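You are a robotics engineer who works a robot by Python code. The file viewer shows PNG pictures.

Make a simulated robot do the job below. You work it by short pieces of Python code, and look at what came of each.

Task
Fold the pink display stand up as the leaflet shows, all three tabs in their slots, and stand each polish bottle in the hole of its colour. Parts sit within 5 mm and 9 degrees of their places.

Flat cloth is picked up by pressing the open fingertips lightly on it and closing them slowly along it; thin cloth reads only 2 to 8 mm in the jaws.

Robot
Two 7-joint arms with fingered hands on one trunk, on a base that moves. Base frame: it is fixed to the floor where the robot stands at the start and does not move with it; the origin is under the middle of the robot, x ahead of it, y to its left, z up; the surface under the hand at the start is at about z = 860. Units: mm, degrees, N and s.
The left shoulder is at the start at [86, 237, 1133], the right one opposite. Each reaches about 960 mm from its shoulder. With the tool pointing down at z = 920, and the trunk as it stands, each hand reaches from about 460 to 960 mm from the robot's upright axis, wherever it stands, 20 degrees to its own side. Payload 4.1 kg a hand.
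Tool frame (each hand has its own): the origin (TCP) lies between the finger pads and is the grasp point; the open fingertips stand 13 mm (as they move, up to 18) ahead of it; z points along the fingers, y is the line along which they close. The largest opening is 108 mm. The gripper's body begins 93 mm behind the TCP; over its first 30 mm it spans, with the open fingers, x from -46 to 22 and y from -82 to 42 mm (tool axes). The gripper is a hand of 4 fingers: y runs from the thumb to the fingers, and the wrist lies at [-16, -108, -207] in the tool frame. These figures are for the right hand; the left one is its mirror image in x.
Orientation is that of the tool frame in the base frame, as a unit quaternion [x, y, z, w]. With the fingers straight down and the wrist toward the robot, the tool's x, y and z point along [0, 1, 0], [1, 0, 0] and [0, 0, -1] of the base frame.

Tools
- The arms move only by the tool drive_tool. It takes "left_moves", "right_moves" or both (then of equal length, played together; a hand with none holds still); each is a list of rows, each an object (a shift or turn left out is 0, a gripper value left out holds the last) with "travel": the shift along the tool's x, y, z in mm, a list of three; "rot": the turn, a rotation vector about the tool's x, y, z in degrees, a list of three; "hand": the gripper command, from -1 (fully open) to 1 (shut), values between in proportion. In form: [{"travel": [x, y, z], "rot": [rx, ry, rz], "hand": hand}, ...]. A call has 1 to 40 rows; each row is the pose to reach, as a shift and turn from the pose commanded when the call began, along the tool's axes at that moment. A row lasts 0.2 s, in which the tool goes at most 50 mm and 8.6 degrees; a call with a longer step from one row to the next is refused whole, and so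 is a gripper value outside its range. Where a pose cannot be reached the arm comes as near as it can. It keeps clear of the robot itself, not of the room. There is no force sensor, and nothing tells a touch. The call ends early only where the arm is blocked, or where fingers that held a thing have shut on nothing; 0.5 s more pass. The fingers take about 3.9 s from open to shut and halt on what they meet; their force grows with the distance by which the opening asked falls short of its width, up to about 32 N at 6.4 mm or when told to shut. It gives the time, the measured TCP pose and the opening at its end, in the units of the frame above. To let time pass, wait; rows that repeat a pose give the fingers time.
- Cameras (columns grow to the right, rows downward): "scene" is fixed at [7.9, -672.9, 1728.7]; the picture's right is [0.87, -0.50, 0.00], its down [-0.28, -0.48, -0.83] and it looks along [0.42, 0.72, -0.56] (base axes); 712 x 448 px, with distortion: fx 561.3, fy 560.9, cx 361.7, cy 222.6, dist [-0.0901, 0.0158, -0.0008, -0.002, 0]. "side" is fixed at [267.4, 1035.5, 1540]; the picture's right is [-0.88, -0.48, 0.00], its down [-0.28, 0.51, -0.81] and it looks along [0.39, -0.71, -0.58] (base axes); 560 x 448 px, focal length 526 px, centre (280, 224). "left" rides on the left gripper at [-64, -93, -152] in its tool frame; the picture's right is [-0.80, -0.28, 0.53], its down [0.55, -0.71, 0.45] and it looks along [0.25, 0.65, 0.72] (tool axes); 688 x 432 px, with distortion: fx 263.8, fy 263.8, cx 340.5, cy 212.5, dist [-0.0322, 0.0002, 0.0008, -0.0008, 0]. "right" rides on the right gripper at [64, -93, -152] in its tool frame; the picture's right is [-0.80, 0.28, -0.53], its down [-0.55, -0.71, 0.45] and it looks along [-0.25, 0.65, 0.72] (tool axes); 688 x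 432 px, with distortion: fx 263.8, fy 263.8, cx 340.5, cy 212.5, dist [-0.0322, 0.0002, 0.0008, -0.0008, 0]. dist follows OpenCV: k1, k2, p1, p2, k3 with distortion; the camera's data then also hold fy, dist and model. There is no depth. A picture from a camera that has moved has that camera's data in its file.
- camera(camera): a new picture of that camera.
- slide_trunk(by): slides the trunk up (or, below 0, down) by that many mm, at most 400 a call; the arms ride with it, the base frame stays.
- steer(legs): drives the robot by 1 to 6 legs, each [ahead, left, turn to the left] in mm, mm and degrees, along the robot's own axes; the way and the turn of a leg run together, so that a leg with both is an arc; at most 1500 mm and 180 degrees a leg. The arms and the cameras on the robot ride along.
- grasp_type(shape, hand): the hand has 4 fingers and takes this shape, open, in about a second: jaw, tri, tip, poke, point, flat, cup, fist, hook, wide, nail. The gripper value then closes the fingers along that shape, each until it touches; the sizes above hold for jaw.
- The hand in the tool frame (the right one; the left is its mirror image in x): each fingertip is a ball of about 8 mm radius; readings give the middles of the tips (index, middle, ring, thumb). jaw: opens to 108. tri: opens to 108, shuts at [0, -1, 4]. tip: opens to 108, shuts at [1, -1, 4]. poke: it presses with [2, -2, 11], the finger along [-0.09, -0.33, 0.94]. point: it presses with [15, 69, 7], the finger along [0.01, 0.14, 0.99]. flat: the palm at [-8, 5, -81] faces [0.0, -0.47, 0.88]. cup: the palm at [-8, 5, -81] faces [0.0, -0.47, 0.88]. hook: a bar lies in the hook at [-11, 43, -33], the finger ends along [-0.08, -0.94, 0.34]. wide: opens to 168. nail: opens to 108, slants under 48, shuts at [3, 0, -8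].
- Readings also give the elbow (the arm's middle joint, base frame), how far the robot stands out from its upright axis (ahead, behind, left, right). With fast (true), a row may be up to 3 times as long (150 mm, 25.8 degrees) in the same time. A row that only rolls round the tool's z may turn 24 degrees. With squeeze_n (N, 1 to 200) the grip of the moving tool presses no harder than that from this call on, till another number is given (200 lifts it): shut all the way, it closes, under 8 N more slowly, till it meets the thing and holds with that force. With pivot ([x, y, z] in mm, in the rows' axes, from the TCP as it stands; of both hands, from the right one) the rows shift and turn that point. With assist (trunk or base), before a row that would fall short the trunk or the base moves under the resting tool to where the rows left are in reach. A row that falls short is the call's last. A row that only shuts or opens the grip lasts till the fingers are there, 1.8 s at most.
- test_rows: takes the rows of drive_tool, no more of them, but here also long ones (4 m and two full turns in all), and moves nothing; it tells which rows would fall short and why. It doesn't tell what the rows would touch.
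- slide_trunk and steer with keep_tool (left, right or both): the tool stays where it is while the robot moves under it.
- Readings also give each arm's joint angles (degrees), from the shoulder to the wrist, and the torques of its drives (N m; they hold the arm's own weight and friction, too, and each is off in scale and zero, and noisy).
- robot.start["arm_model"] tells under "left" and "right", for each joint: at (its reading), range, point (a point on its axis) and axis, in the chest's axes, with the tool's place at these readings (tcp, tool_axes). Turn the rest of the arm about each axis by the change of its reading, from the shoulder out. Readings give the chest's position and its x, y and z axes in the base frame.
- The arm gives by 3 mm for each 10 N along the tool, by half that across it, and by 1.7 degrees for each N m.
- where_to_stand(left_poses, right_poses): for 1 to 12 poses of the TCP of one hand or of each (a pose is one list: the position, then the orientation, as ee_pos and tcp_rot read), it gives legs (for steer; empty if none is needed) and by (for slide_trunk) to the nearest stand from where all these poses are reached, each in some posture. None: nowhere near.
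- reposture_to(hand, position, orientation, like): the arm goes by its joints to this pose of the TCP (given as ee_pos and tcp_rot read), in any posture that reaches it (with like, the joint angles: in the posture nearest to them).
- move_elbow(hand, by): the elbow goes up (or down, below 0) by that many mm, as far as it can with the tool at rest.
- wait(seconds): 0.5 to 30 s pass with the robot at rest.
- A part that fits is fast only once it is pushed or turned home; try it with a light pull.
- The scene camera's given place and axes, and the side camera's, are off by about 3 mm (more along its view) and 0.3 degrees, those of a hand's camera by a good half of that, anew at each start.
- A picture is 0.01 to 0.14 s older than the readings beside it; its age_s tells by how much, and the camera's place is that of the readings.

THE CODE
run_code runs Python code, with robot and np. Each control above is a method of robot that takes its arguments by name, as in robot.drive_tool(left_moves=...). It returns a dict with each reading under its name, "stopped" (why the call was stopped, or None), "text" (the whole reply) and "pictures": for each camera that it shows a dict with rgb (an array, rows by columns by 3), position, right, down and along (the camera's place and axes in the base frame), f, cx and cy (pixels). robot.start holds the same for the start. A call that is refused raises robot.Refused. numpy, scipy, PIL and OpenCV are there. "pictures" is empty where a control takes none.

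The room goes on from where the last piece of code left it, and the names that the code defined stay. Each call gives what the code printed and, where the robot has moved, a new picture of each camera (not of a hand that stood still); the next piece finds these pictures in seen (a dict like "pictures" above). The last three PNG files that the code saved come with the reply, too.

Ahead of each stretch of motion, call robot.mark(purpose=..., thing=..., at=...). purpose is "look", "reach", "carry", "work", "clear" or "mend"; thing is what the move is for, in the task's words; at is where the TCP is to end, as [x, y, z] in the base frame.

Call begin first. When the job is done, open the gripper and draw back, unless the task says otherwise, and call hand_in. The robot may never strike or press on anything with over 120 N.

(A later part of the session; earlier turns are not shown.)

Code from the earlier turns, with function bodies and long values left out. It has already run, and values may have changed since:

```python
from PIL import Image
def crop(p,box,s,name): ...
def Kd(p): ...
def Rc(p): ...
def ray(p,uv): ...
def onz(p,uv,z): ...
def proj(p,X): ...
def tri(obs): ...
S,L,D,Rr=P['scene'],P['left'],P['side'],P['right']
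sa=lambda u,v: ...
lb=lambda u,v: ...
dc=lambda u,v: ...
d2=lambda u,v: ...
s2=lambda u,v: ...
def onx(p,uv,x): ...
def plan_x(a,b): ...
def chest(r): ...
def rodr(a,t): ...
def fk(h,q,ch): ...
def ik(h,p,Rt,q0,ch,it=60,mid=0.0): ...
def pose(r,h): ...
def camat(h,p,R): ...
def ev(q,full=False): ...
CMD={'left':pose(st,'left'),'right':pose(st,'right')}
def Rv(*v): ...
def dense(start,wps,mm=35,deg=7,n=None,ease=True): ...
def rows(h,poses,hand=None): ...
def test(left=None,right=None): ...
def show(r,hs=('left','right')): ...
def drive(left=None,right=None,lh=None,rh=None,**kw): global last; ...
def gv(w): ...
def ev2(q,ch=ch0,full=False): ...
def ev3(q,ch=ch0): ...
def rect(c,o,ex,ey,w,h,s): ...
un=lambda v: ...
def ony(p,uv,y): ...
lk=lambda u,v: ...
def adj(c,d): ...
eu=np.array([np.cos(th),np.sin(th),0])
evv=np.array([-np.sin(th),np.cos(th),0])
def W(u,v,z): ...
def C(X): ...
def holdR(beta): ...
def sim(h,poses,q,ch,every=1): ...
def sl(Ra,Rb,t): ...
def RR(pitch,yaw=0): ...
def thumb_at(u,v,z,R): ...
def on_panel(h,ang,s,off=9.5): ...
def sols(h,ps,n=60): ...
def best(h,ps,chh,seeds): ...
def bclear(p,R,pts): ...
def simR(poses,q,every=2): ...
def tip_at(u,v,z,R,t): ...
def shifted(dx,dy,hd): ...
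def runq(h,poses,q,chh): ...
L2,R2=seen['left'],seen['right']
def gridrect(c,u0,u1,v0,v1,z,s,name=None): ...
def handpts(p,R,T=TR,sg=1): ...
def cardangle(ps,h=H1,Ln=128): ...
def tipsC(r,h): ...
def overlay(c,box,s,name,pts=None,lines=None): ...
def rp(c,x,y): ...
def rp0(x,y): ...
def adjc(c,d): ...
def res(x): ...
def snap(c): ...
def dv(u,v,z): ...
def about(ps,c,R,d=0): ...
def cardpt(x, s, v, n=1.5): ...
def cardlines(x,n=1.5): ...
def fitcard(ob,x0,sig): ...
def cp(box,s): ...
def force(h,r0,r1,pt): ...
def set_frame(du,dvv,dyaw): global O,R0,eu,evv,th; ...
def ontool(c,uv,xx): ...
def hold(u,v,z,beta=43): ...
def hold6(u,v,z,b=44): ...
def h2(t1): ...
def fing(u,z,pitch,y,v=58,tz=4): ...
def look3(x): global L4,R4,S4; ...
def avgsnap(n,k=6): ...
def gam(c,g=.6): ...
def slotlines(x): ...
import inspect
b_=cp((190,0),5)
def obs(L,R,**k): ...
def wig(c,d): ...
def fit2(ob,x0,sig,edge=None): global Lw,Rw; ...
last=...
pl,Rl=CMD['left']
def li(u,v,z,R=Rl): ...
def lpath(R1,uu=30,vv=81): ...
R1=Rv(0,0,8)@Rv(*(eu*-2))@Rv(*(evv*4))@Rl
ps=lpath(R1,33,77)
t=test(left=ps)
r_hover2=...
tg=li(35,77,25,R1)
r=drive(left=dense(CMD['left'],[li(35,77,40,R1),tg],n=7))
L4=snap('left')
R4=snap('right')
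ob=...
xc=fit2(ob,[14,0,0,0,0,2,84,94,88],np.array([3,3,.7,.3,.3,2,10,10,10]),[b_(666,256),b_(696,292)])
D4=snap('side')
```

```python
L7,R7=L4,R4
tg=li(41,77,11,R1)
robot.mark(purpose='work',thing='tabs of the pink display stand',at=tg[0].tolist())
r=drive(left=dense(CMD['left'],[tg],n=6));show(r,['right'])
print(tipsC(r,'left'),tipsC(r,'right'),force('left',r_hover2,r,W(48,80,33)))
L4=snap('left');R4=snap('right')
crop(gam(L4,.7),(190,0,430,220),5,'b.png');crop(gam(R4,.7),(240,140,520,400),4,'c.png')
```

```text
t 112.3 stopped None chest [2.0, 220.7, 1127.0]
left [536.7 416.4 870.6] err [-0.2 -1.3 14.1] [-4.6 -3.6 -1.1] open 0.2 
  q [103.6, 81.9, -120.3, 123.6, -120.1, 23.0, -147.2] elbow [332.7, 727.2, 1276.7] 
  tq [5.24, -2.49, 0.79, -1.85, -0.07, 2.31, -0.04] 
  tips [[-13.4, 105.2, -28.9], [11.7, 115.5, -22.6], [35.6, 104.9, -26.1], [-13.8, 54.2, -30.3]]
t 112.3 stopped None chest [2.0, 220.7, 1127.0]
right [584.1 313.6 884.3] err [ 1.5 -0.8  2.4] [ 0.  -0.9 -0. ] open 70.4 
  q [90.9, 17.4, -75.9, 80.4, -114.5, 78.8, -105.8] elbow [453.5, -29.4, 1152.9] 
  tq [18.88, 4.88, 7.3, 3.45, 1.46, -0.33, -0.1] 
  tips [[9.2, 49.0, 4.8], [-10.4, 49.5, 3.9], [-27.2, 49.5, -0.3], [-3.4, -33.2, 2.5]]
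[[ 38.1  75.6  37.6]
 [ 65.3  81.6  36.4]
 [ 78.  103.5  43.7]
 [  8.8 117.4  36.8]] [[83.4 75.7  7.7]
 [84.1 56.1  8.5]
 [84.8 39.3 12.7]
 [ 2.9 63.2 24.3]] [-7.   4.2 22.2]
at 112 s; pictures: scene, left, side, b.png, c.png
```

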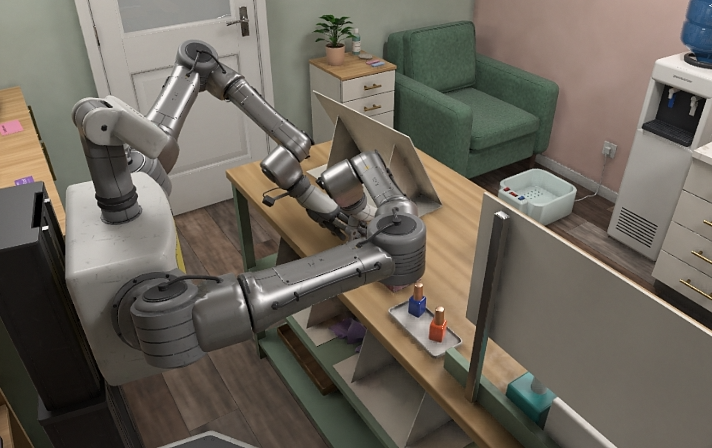

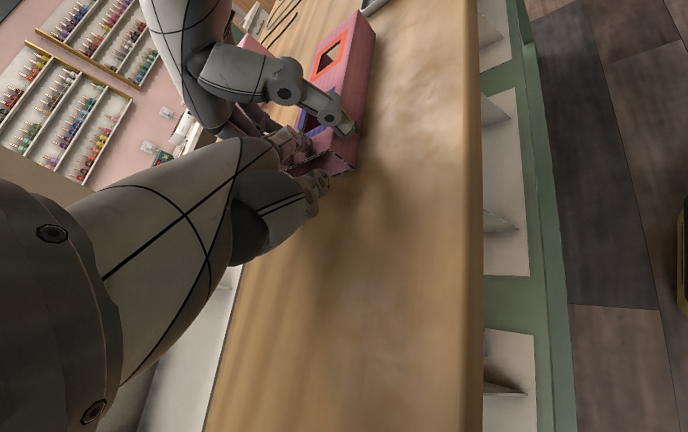

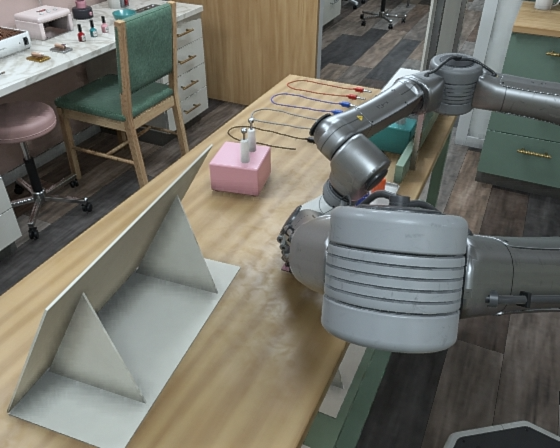

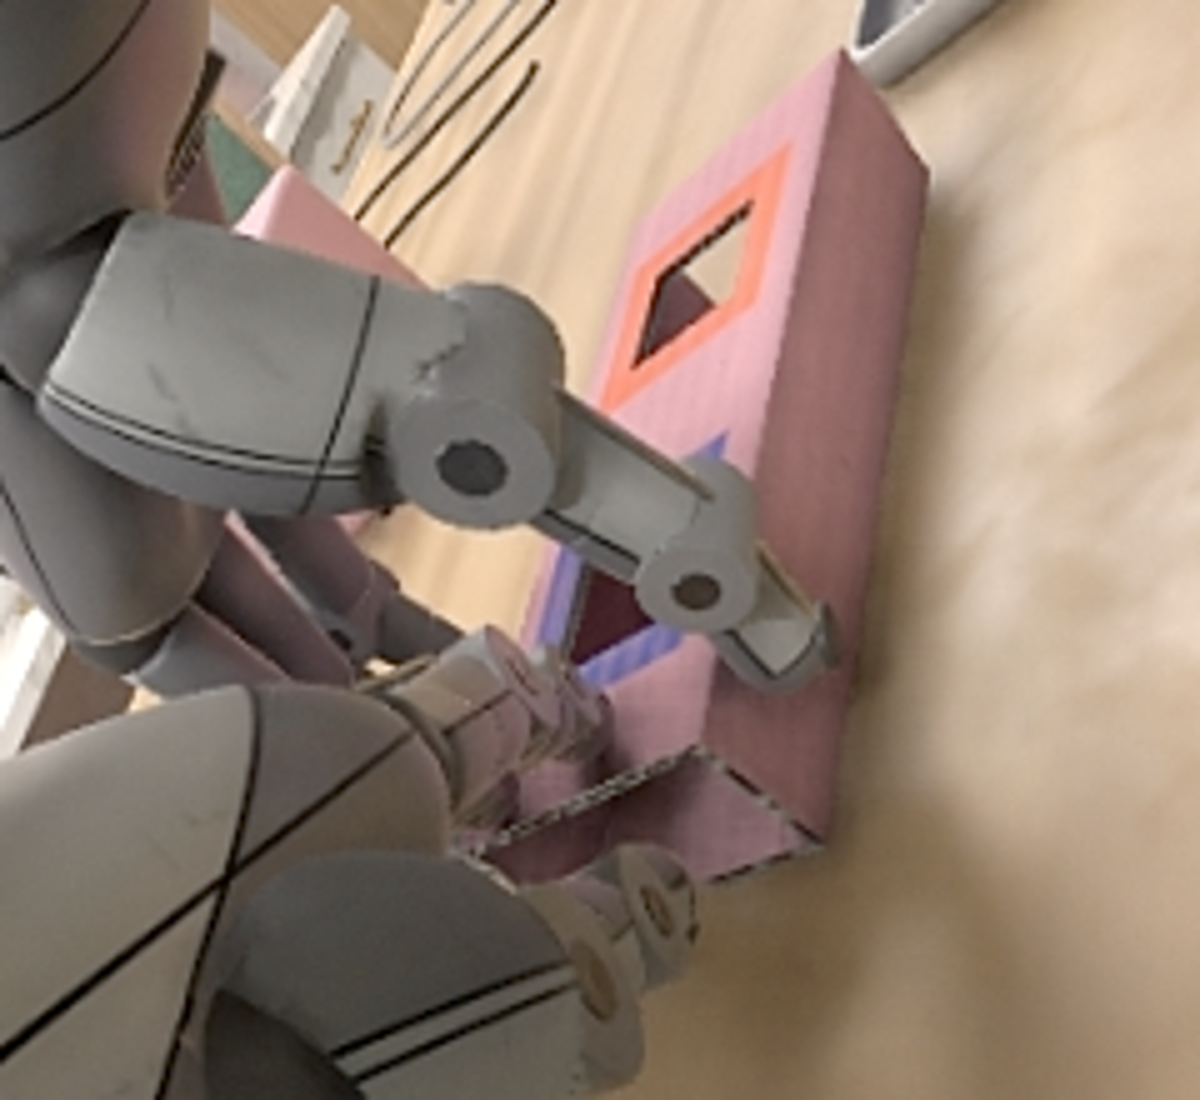

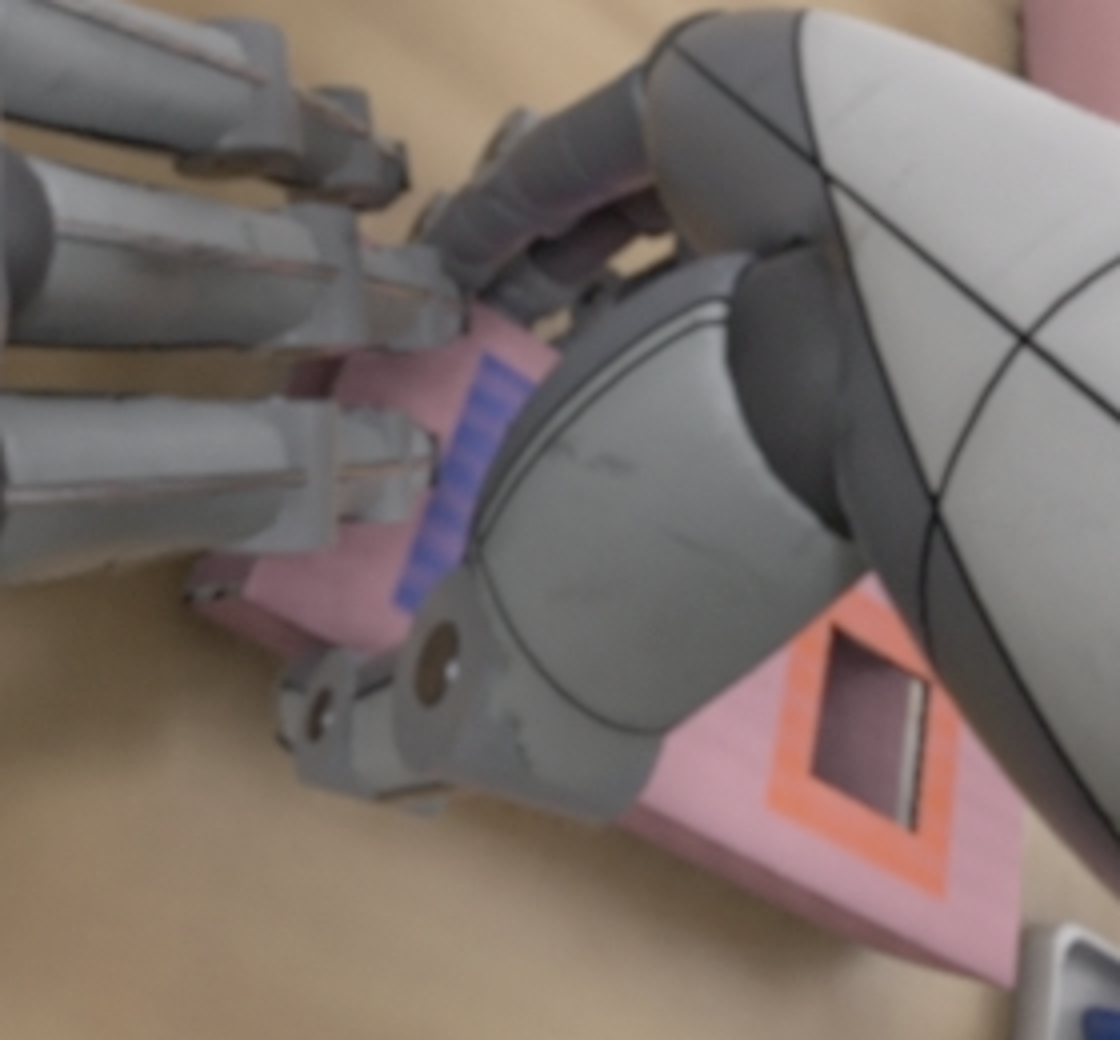

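```python
L8,R8=L4,R4
tl=li(39,77,31,R1);tr=(CMD['right'][0]+dv(5.5,0,7),CMD['right'][1])
robot.mark(purpose='clear',thing='pink display stand',at=tr[0].tolist())
pl_=[CMD['left']]*2+dense(CMD['left'],[tl],n=5)
r=drive(left=pl_,right=dense(CMD['right'],[(CMD['right'][0]+dv(1.5,0,5),tr[1]),tr],n=7),rh=[gv(80)]*7)
print(tipsC(r,'left'),tipsC(r,'right'),force('left',r_hover2,r,W(48,80,33)))
L4=snap('left');R4=snap('right')
crop(gam(L4,.7),(190,0,430,220),5,'b.png');crop(gam(R4,.7),(240,140,520,400),4,'c.png')
```

```text
t 115.0 stopped None chest [4.7, 218.6, 1126.4]
left [535.9 414.8 882.6] err [ 0.9 -2.8  6.1] [-1.8 -1.5 -0.5] open 103.7 
  q [109.6, 80.7, -124.6, 123.1, -112.0, 24.9, -152.2] elbow [337.6, 720.4, 1297.5] 
  tq [10.37, -0.22, 2.74, -0.47, 0.42, 1.26, -0.12] 
  tips [[-11.2, 99.9, -22.7], [12.2, 111.1, -17.8], [35.6, 104.9, -26.1], [-13.8, 54.2, -30.3]]
right [590.6 313.6 889.2] err [ 2.5 -1.2  0.3] [-0.1 -0.   0. ] open 78.6 
  q [91.4, 17.3, -75.4, 79.2, -113.2, 79.2, -107.2] elbow [451.3, -28.8, 1156.5] 
  tq [20.44, 8.43, 8.67, 2.64, 0.37, -0.56, -0.08] 
  tips [[9.0, 47.3, 4.3], [-10.4, 49.5, 3.9], [-27.2, 49.5, -0.3], [-5.2, -44.1, 2.9]]
[[ 38.7  79.5  37.6]
 [ 64.7  83.9  36.9]
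 [ 79.  101.1  49.4]
 [  9.5 114.6  45.5]] [[88.1 75.2 12.7]
 [90.4 55.8 12.7]
 [91.2 39.  16.8]
 [-1.3 61.  31.4]] [-0.4 -1.   9.5]
at 115 s; pictures: scene, right, left, side, b.png, c.png
```

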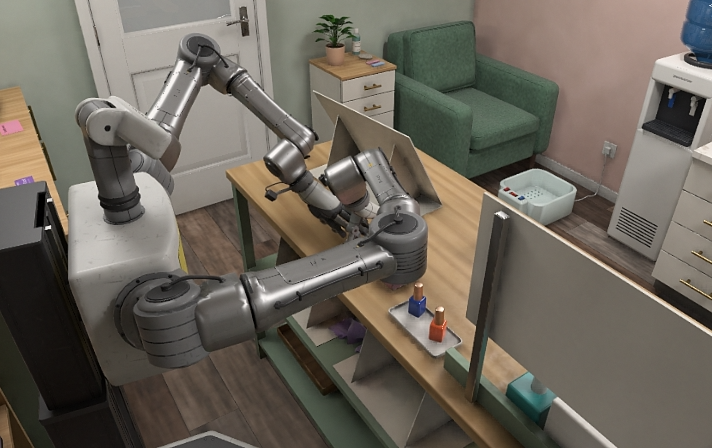

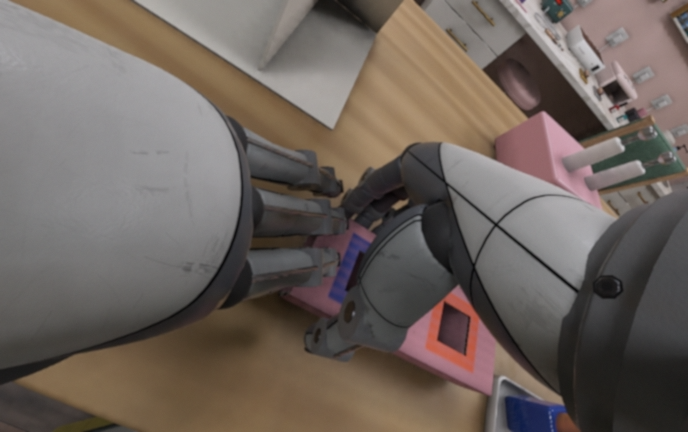

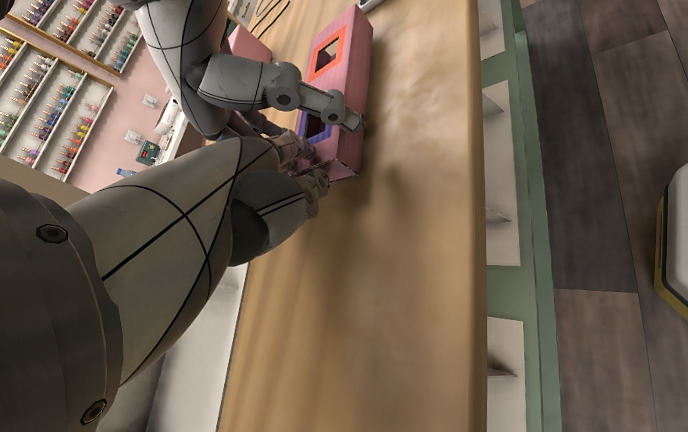

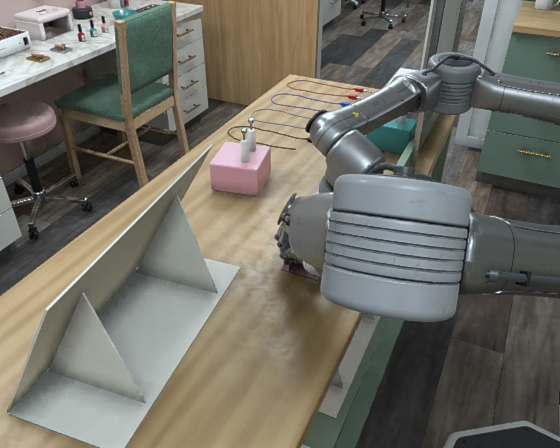

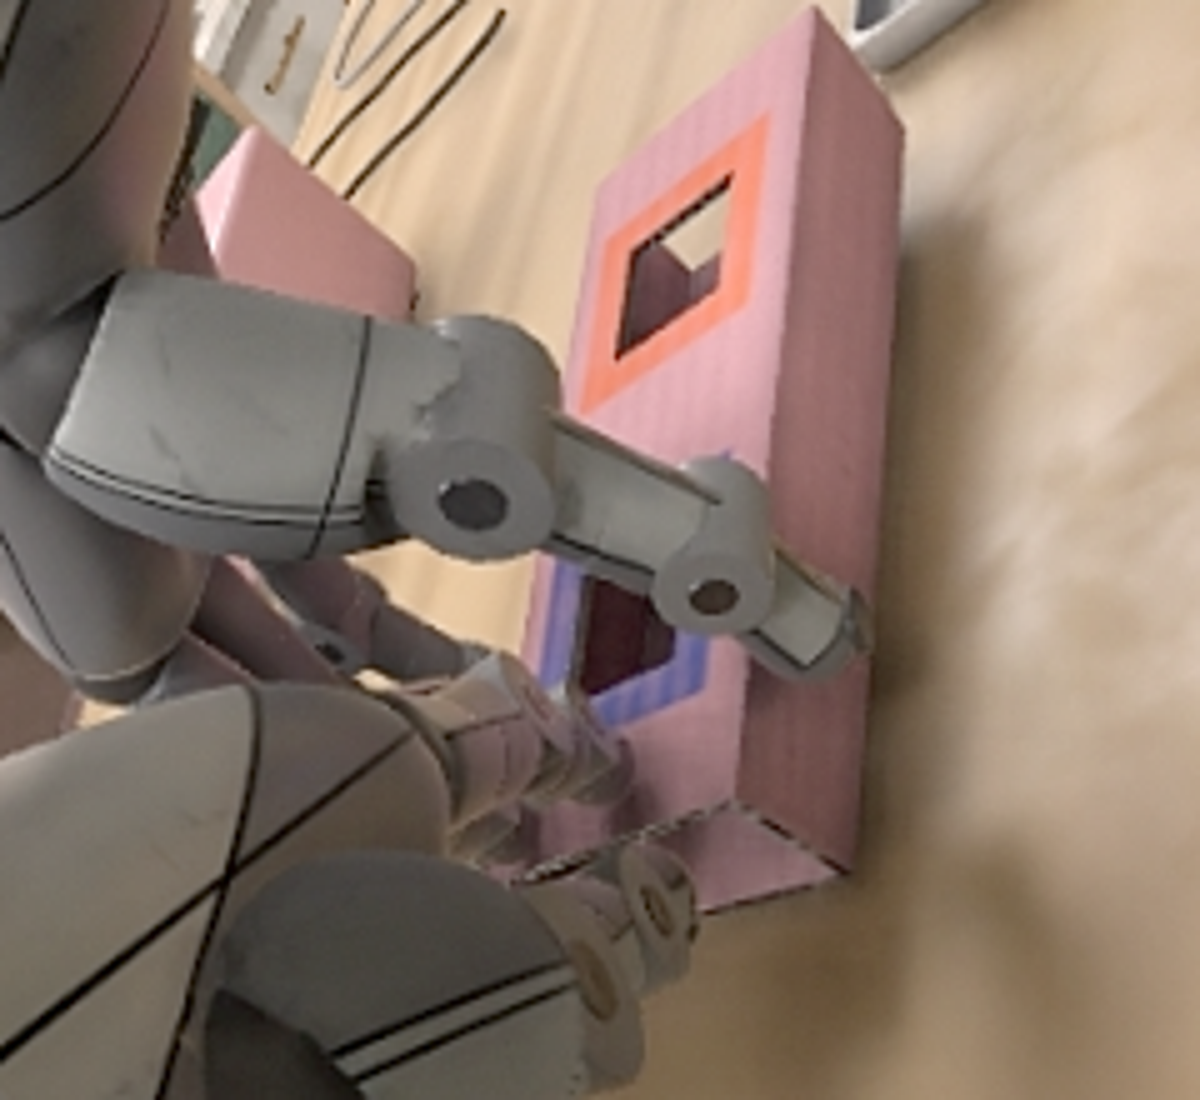

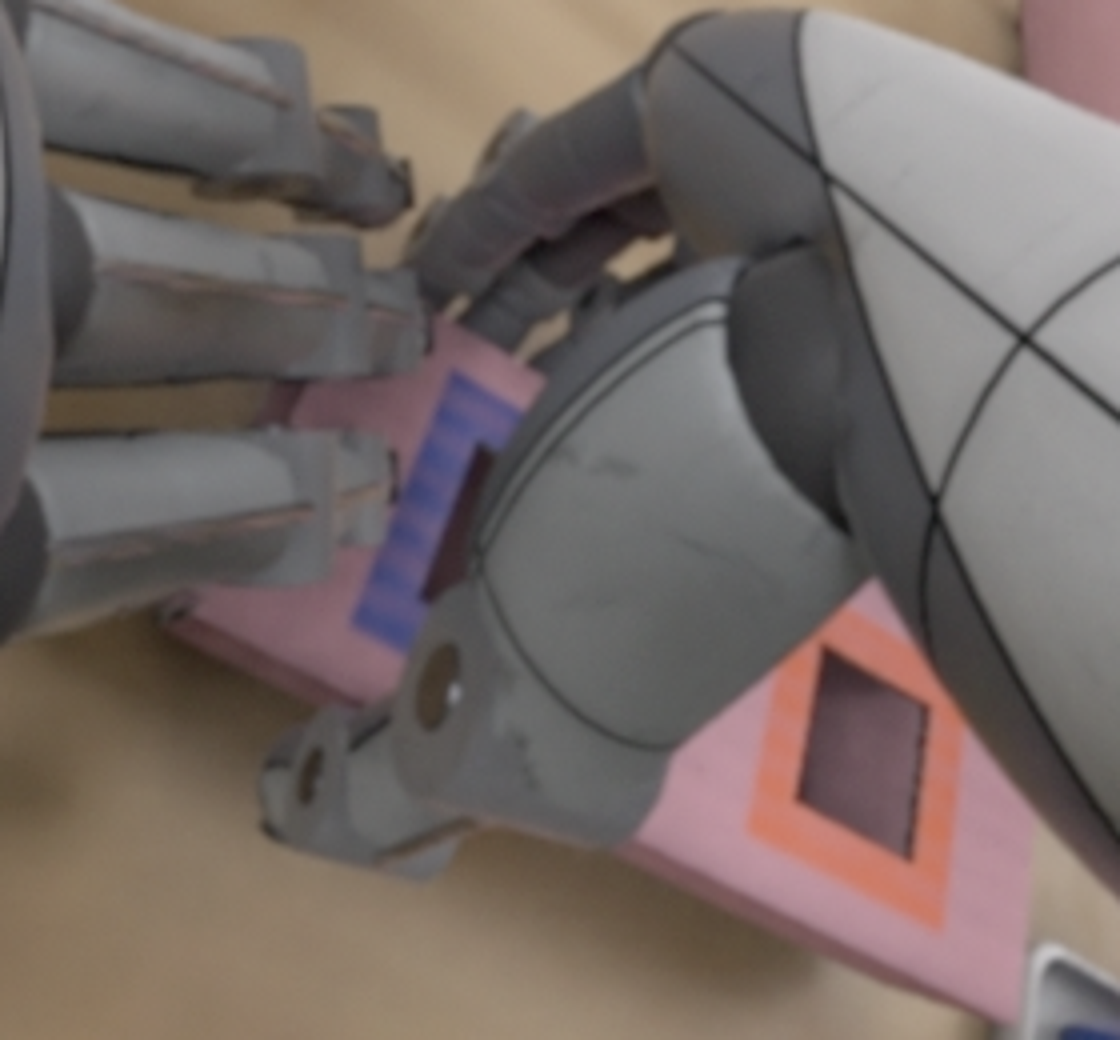

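```python
ob=obs(dict(onr=(773,107),ofr=(608,240),onl=(745,305),ofl=(581,420),bnl=(702,692),t3r=(599,187),t2r=(811,6),t2l=(732,800),c1l=(853,875),c1r=(906,130)),
 dict(bfl=(452,368),bnl=(350,625),onl=(747,832),onr=(942,936),t2r=(1021,1027),c1l=(163,632),t2l=(188,615)))
xc=fit2(ob,[14,0,8,-5,0,2,85,95,88],np.array([3,3,10,10,1,2,10,10,10]),[b_(668,247),b_(688,268)])
overlay(gam(Lw,.5),(308,30,345,77),22,'a.png',None,cardlines(xc,1.5)[:2]+slotlines(xc))
crop(gam(L4,.5),(308,30,345,77),22,'b.png')
print(last['text'])
```

```text
[13.9, -1.8, 4.4, -4.1, 0.0, 1.3, 86.0, 93.6, 88.7] cam [-0.0, 0.5, -0.5, -0.1, -0.2, 0.1, 0.0, -0.3, 0.5, 0.1, 0.3, 0.0] res [-1.0, 2.3, 0.4, 0.3, 0.4, -0.4, 0.4, -1.4, 0.4, -0.6, -0.8, -0.7, 0.1, -0.3, -0.4, 0.6, 0.3, 0.5, 0.2, -0.4, 0.2, 3.0, 0.3, 0.4, 0.8, 0.3, -0.3, -1.3, 0.8, 0.2, -3.1, -2.0, 1.2, -0.6, -0.2, 0.1]
sd [1.2 1.1 1.1 0.3 1.  0.3 1.1 0.6 1.1] sd th12 1.09
rel: c2 [-2.2  0.  30.4] c3 [64.1  0.  30.9] tab [65.   0.  -1.8]
clock: 115.0
left_ee_pos: [535.9, 414.8, 882.6]
left_tcp_rot: [0.941, 0.325, 0.083, -0.039]
left_opening: 103.7
left_shape: flat
left_fingertips: [[-11.2, 99.9, -22.7], [12.2, 111.1, -17.8], [35.6, 104.9, -26.1], [-13.8, 54.2, -30.3]]
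left_joint angles: [109.6, 80.7, -124.6, 123.1, -112.0, 24.9, -152.2]
left_joint torques: [10.37, -0.22, 2.74, -0.47, 0.42, 1.26, -0.12]
left_elbow: [337.6, 720.4, 1297.5]
right_ee_pos: [590.6, 313.6, 889.2]
right_tcp_rot: [0.683, 0.725, -0.07, -0.065]
right_opening: 78.6
right_shape: jaw
right_fingertips: [[9.0, 47.3, 4.3], [-10.4, 49.5, 3.9], [-27.2, 49.5, -0.3], [-5.2, -44.1, 2.9]]
right_joint angles: [91.4, 17.3, -75.4, 79.2, -113.2, 79.2, -107.2]
right_joint torques: [20.44, 8.43, 8.67, 2.64, 0.37, -0.56, -0.08]
right_elbow: [451.3, -28.8, 1156.5]
left joints allow a turn about the tool's z of: [0.0, -70.0]
right joints allow a turn about the tool's z of: [80.0, -50.0]
trunk travel left (down, up): [-632.0, 308.0]
robot x, y, heading: [3.3, 220.7, -6.2]
stands out: [661.0, 289.0, 620.0, 304.0]
chest position: [4.7, 218.6, 1126.4]
chest axes: [[0.9943, -0.1065, -0.0034], [0.1065, 0.9943, -0.0012], [0.0035, 0.0009, 1.0]]
at 115 s; pictures: a.png, b.png
```

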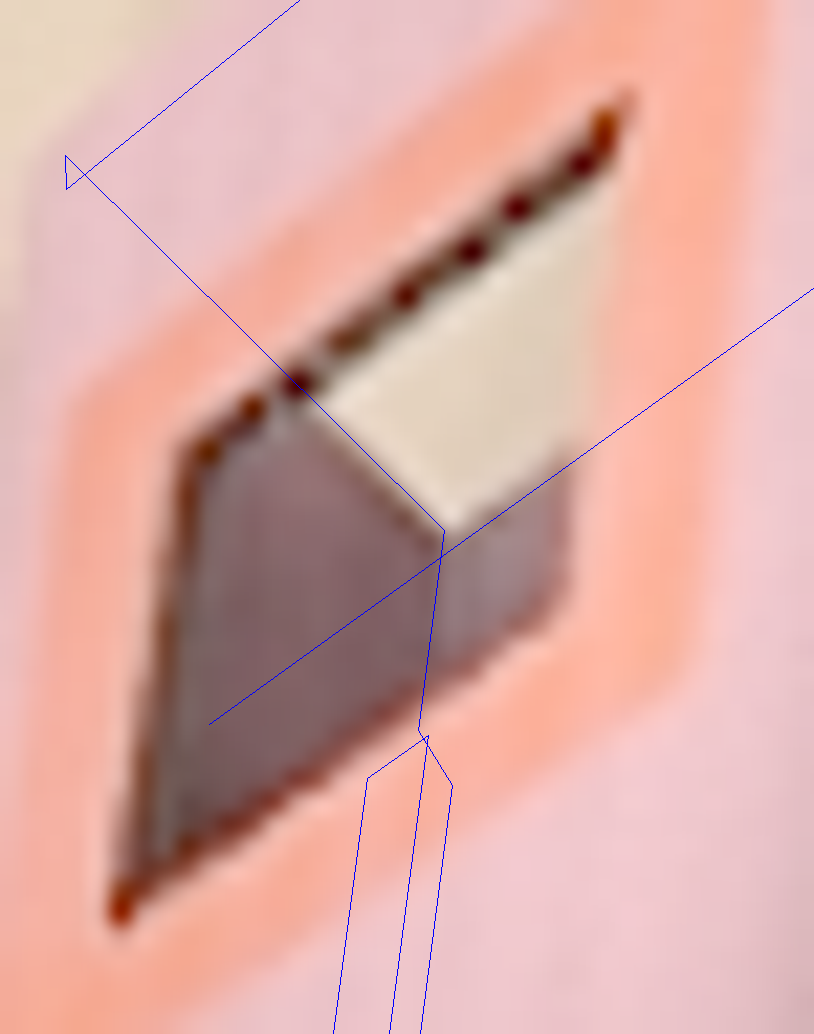

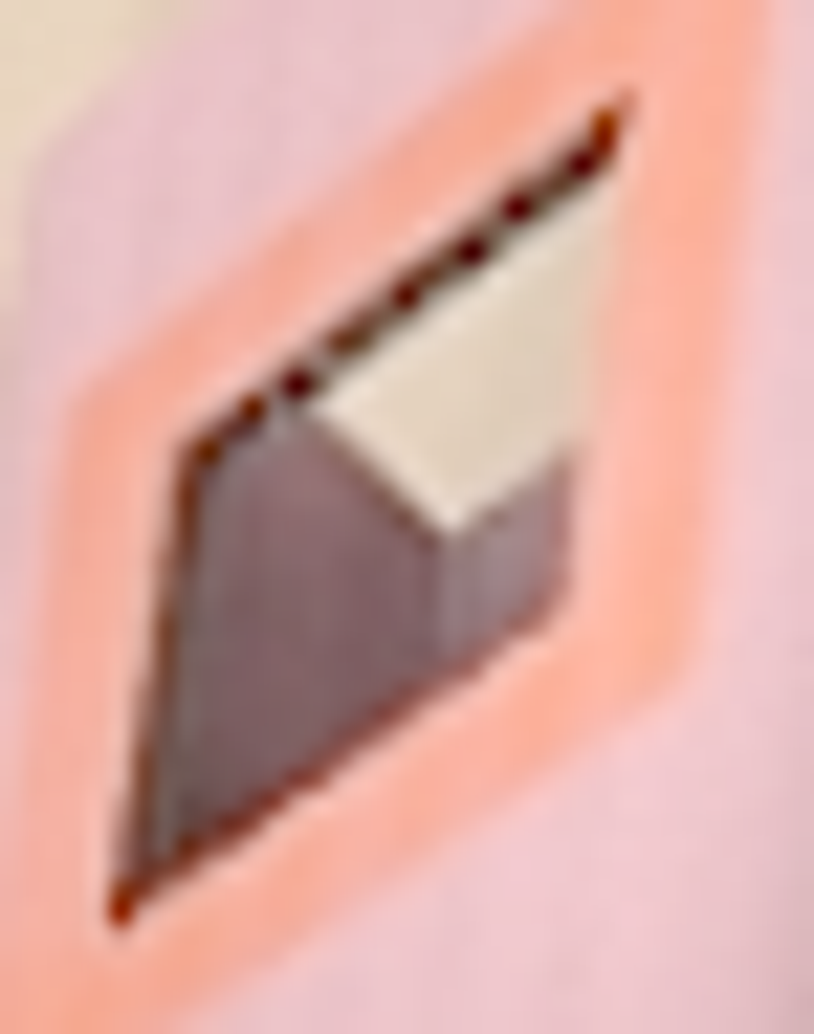

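```python
w1=li(39,73,35,R1);w2=li(39,73,42,R1);tl=li(36,80,58,Rv(0,0,3)@R1)
ps=dense(CMD['left'],[w1,w2],n=6)+dense(w2,[tl],n=3)
t=test(left=ps)
robot.mark(purpose='clear',thing='pink display stand',at=tl[0].tolist())
r=drive(left=ps)
print(tipsC(r,'left'),tipsC(r,'right'),force('left',r_hover2,r,W(48,80,33)))
L4=snap('left');R4=snap('right')
crop(gam(L4,.7),(190,0,430,220),5,'b.png');crop(gam(R4,.7),(240,140,520,400),4,'c.png')
```

```text
every row is in reach
left fingertips at the last pose, as now bent (base frame): [[582.0, 330.0, 919.0], [608.0, 338.0, 917.0], [620.0, 358.0, 929.0], [549.0, 364.0, 927.0]]
t 117.8 stopped None chest [7.4, 220.1, 1125.8]
left [528.  418.4 904.6] err [1.  0.8 1.1] [ 0.   0.1 -0. ] open 103.7 
  q [113.4, 81.7, -124.3, 125.3, -108.7, 30.9, -150.6] elbow [324.5, 721.6, 1309.4] 
  tq [14.13, 1.0, 7.6, -0.74, 0.31, -0.6, 0.12] 
  tips [[-12.0, 103.7, -27.1], [13.1, 113.7, -21.4], [35.6, 104.9, -26.1], [-13.8, 54.2, -30.3]]
[[ 38.3  81.8  59.4]
 [ 64.6  90.   57.7]
 [ 76.2 109.6  66.9]
 [  5.9 118.9  65.2]] [[88.2 75.3 12.4]
 [88.5 56.6 12.7]
 [91.3 39.1 16.5]
 [-4.3 60.5 31.1]] [-0.5  0.4  0.9]
at 118 s; pictures: scene, left, side, b.png, c.png
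```

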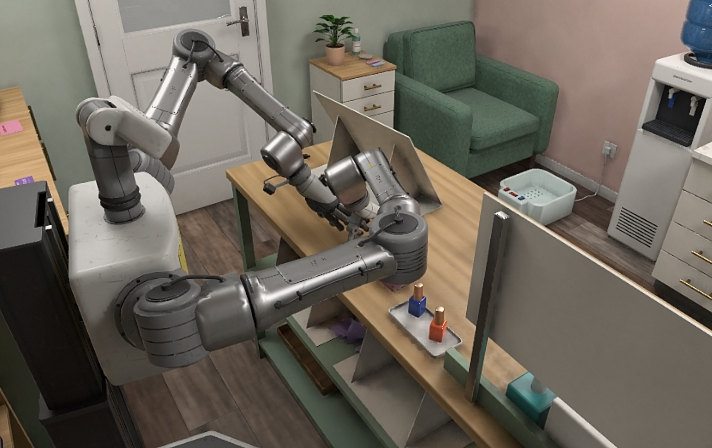

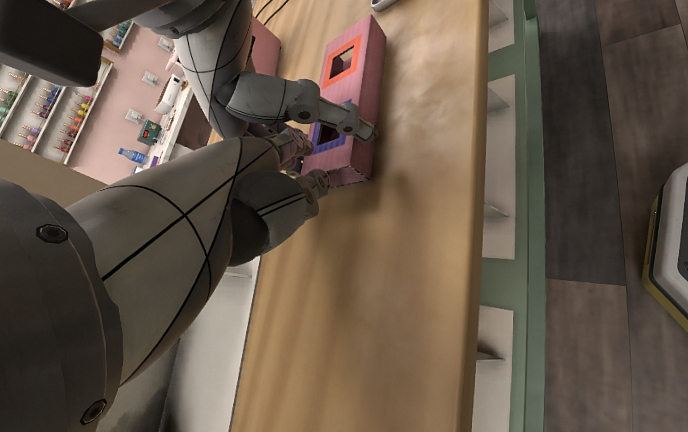

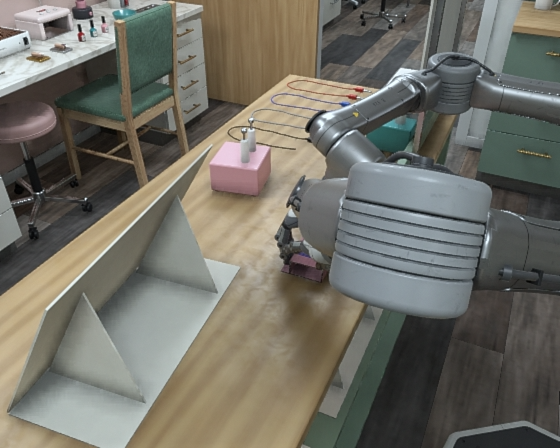

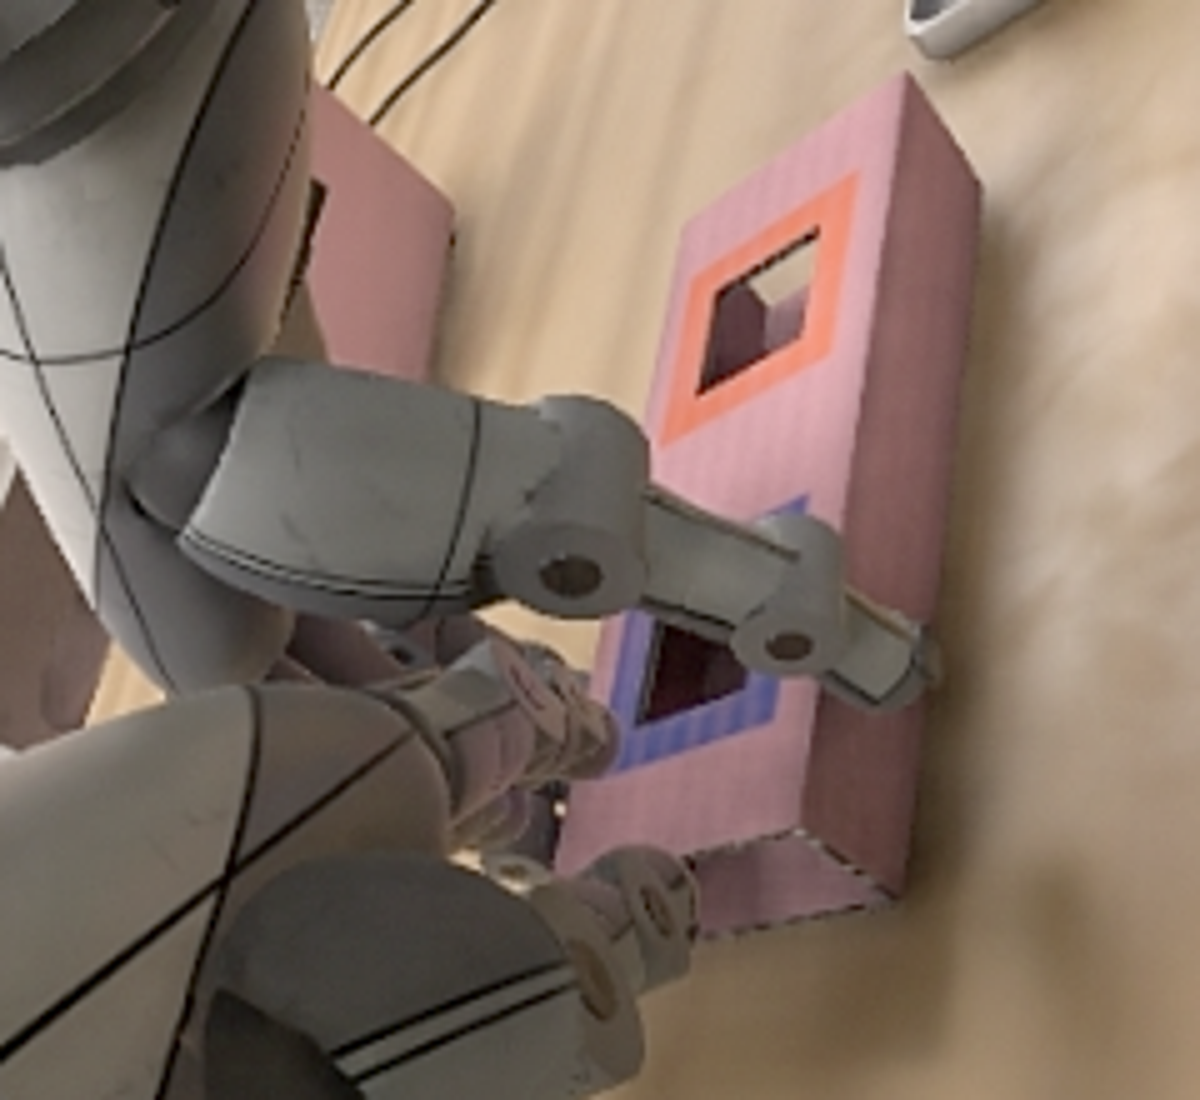

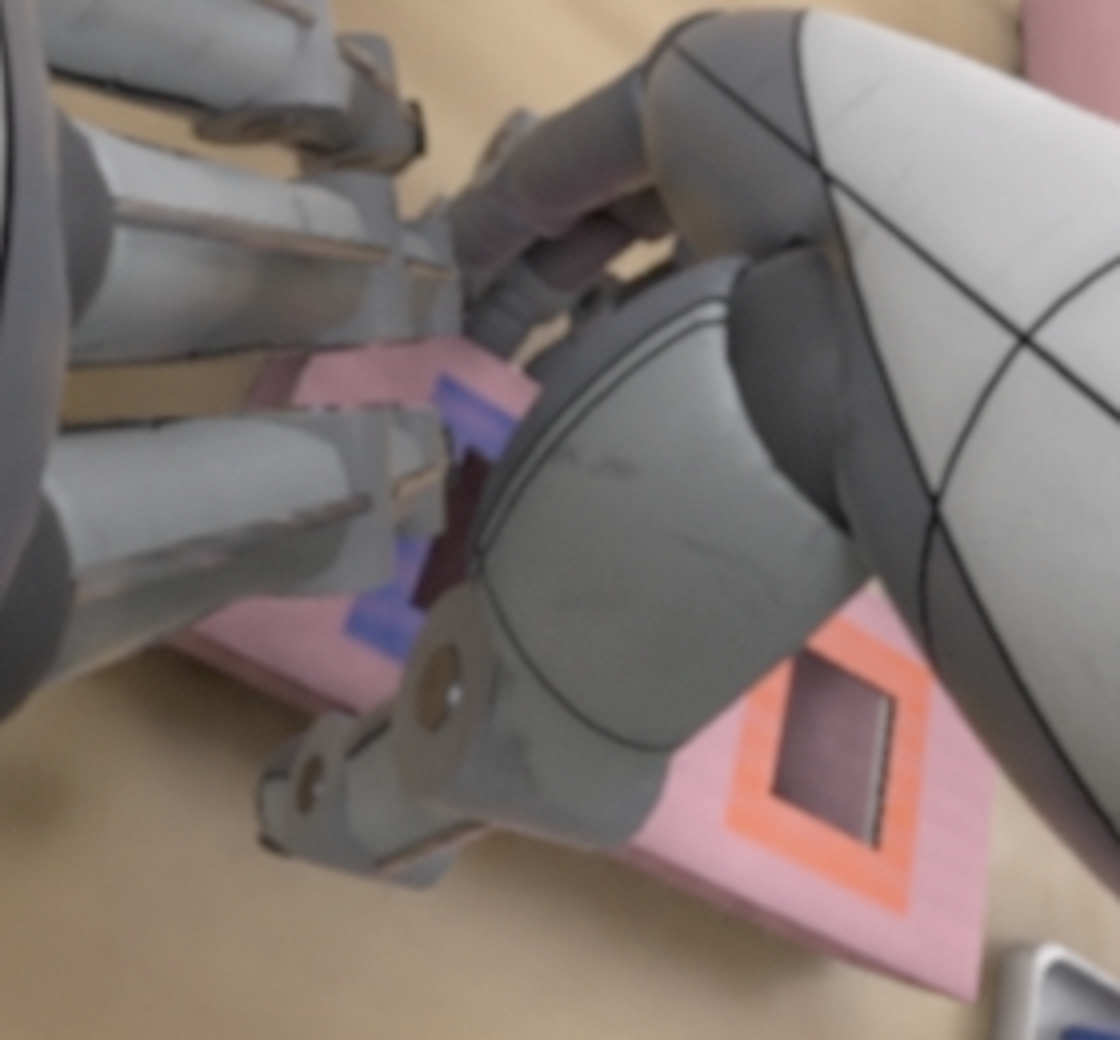

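```python
ob=obs(dict(onr=(860,169),ofr=(693,275),onl=(832,353),ofl=(662,449),bnr=(807,491),bnl=(774,722),t3r=(684,229),t2r=(903,71),t2l=(797,828),c1l=(903,899),c1r=(982,186)),
 dict(bfl=(440,372),bnl=(343,629),onl=(724,822),onr=(906,917),ofr=(930,672),t2r=(975,1003),c1l=(165,642)))
xc=fit2(ob,[14,0,0,0,0,2,85,95,88],np.array([3,3,.7,.3,.3,2,10,10,10]),[b_(750,287),b_(768,306)])
overlay(gam(Lw,.5),(322,38,362,88),20,'a.png',None,cardlines(xc,1.5)[:2]+slotlines(xc))
crop(gam(L4,.5),(322,38,362,88),20,'b.png')
D4=snap('side');crop(gam(D4,.55),(270,240,340,290),16,'c.png')
```

```text
[14.8, -0.7, -1.0, -0.6, -0.0, 2.6, 86.8, 93.7, 88.2] cam [0.8, 0.6, -0.4, -0.2, -0.1, 0.1, -0.9, -0.5, 2.5, 0.5, 0.1, 0.1] res [-1.0, 1.2, 0.6, 0.9, -0.6, -0.2, 0.6, -1.0, -0.1, 2.1, 0.1, -0.8, -0.1, -1.5, -0.3, -0.5, -0.2, -0.2, 0.5, 0.2, 0.5, -0.2, 1.4, 3.6, 2.1, 0.7, 1.3, 0.2, -0.5, -1.7, -0.2, 1.3, 1.2, -0.9, -5.1, -3.1, 0.1, -0.1]
sd [1.2 1.  0.6 0.2 0.3 0.3 0.7 0.6 1.1] sd th12 0.51
rel: c2 [-1.8  0.  30.5] c3 [64.5  0.  29.9] tab [65.3  0.  -2.8]
at 118 s; pictures: a.png, b.png, c.png
```

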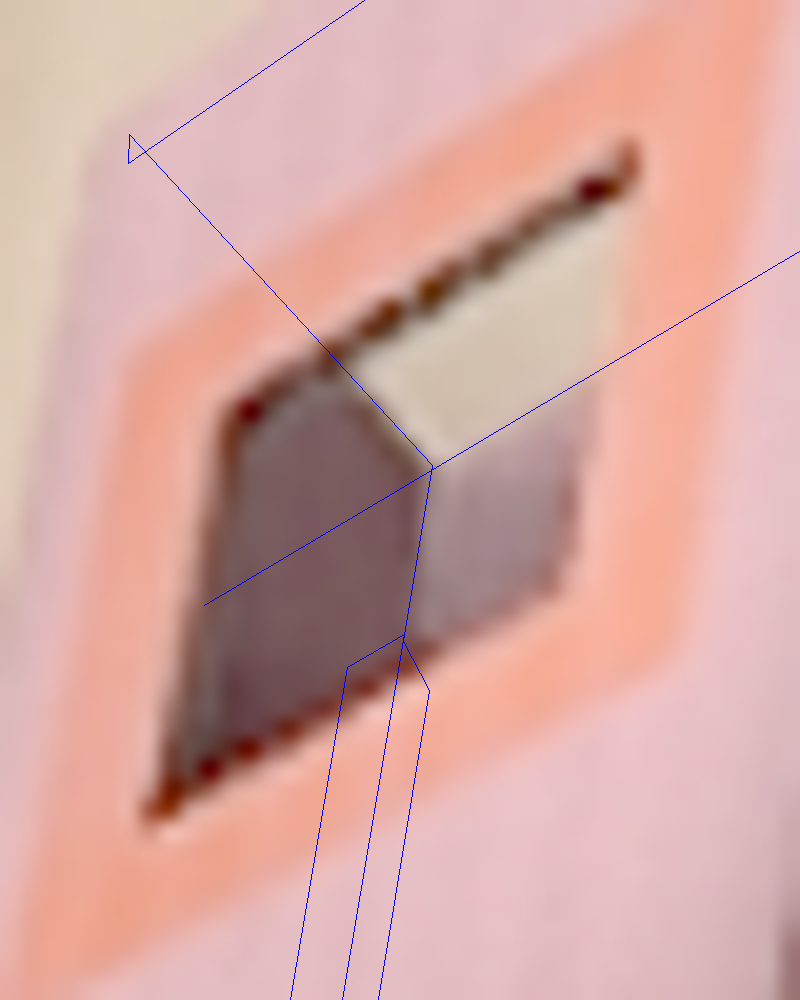

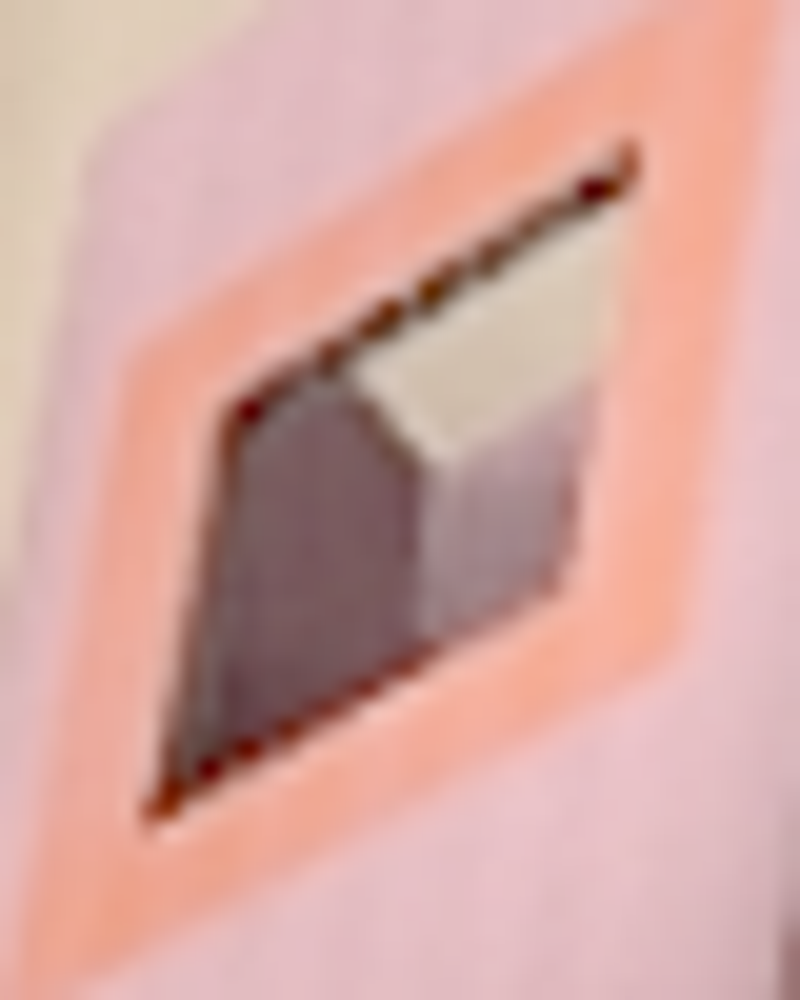

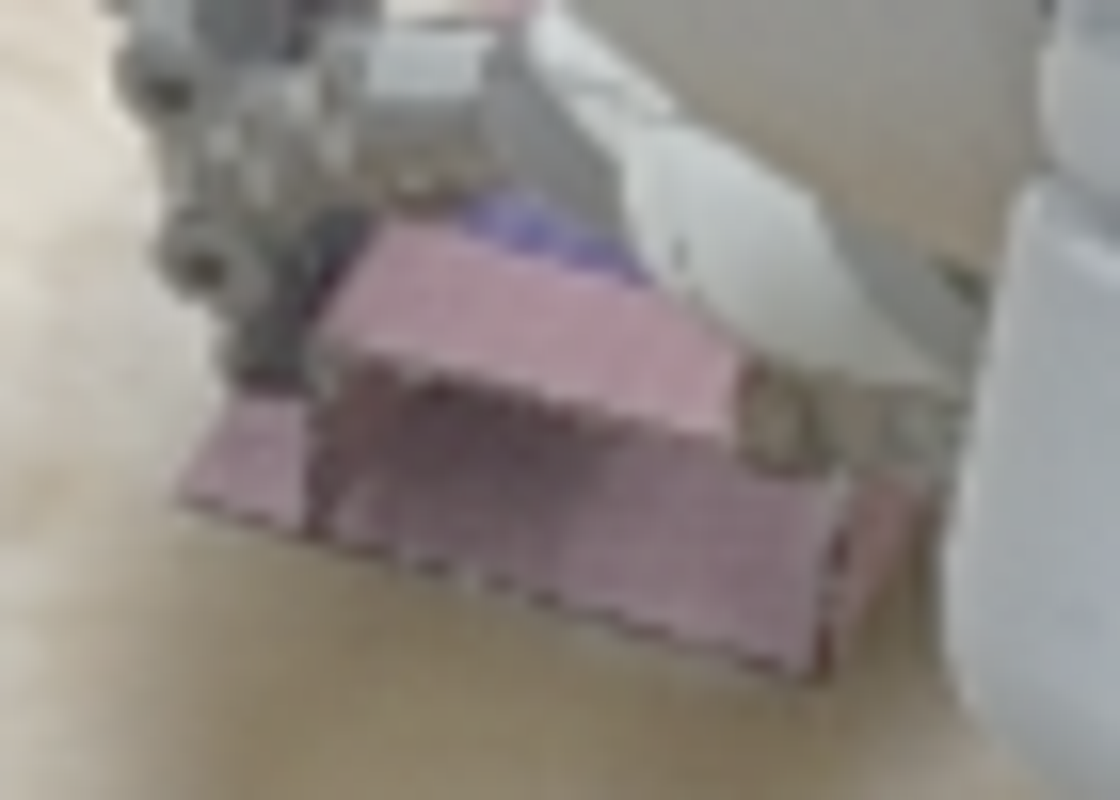

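```python
xbox=xc.copy()
S4=avgsnap('scene');D4=avgsnap('side')
cams=dict(S4=S4,D4=D4,S=S,L=L,D=D,Rr=Rr,R2=R2,R4=R4,L4=L4)
for k,c in cams.items():
    try:print(k,np.round(c['position']),[proj(c,np.array(p))[0].round(0).tolist() for p in([579.6,69.3,947],[579.6,69.3,863],[573.3,-15.6,947],[573.3,-15.6,863])])
    except Exception as e:print(k,type(c),e)
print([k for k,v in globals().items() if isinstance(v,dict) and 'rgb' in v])
crop(S4,(385,275,465,360),12,'a.png')
Image.fromarray(R4['rgb']).resize((1376,864),Image.BICUBIC).save('b.png')
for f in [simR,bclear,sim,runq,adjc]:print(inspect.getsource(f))
```

```text
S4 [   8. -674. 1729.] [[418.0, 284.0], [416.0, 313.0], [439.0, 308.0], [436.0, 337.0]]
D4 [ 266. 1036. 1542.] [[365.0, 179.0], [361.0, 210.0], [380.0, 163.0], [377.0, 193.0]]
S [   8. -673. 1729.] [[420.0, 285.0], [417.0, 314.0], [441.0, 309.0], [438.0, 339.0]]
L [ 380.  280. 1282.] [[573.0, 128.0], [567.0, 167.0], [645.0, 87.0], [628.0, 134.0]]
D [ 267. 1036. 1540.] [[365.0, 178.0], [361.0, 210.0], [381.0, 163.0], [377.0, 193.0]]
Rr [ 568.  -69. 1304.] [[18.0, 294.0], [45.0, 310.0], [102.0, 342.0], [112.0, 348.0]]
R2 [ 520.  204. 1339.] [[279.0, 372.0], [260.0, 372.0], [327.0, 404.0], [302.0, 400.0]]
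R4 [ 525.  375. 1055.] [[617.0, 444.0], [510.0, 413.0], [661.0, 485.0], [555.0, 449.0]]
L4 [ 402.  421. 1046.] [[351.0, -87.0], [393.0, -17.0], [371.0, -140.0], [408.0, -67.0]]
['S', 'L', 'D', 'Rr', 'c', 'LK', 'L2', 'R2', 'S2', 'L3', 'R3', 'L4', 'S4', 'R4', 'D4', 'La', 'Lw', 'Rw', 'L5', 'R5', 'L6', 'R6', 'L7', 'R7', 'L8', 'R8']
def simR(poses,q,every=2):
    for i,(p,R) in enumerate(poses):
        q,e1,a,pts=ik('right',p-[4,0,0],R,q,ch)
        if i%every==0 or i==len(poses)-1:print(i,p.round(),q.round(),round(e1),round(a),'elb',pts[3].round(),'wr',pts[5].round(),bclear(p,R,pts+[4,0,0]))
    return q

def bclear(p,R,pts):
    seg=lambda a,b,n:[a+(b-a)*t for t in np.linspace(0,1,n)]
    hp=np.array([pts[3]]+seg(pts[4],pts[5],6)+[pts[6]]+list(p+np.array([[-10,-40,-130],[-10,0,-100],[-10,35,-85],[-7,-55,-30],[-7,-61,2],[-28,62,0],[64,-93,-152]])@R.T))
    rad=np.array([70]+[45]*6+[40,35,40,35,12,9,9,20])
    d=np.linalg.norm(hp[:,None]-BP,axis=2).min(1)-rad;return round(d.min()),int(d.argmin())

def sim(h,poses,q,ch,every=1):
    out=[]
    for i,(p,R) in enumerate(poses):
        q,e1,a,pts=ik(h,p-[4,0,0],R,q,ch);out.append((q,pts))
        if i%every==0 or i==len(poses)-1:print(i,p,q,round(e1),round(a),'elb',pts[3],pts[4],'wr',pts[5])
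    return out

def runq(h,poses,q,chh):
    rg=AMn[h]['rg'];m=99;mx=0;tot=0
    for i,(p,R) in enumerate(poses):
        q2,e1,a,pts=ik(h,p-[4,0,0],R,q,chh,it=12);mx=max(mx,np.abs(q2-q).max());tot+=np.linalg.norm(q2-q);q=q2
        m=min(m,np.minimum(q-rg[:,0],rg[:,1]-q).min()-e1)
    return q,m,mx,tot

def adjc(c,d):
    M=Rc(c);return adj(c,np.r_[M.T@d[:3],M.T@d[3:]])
at 118 s; pictures: a.png, b.png
```

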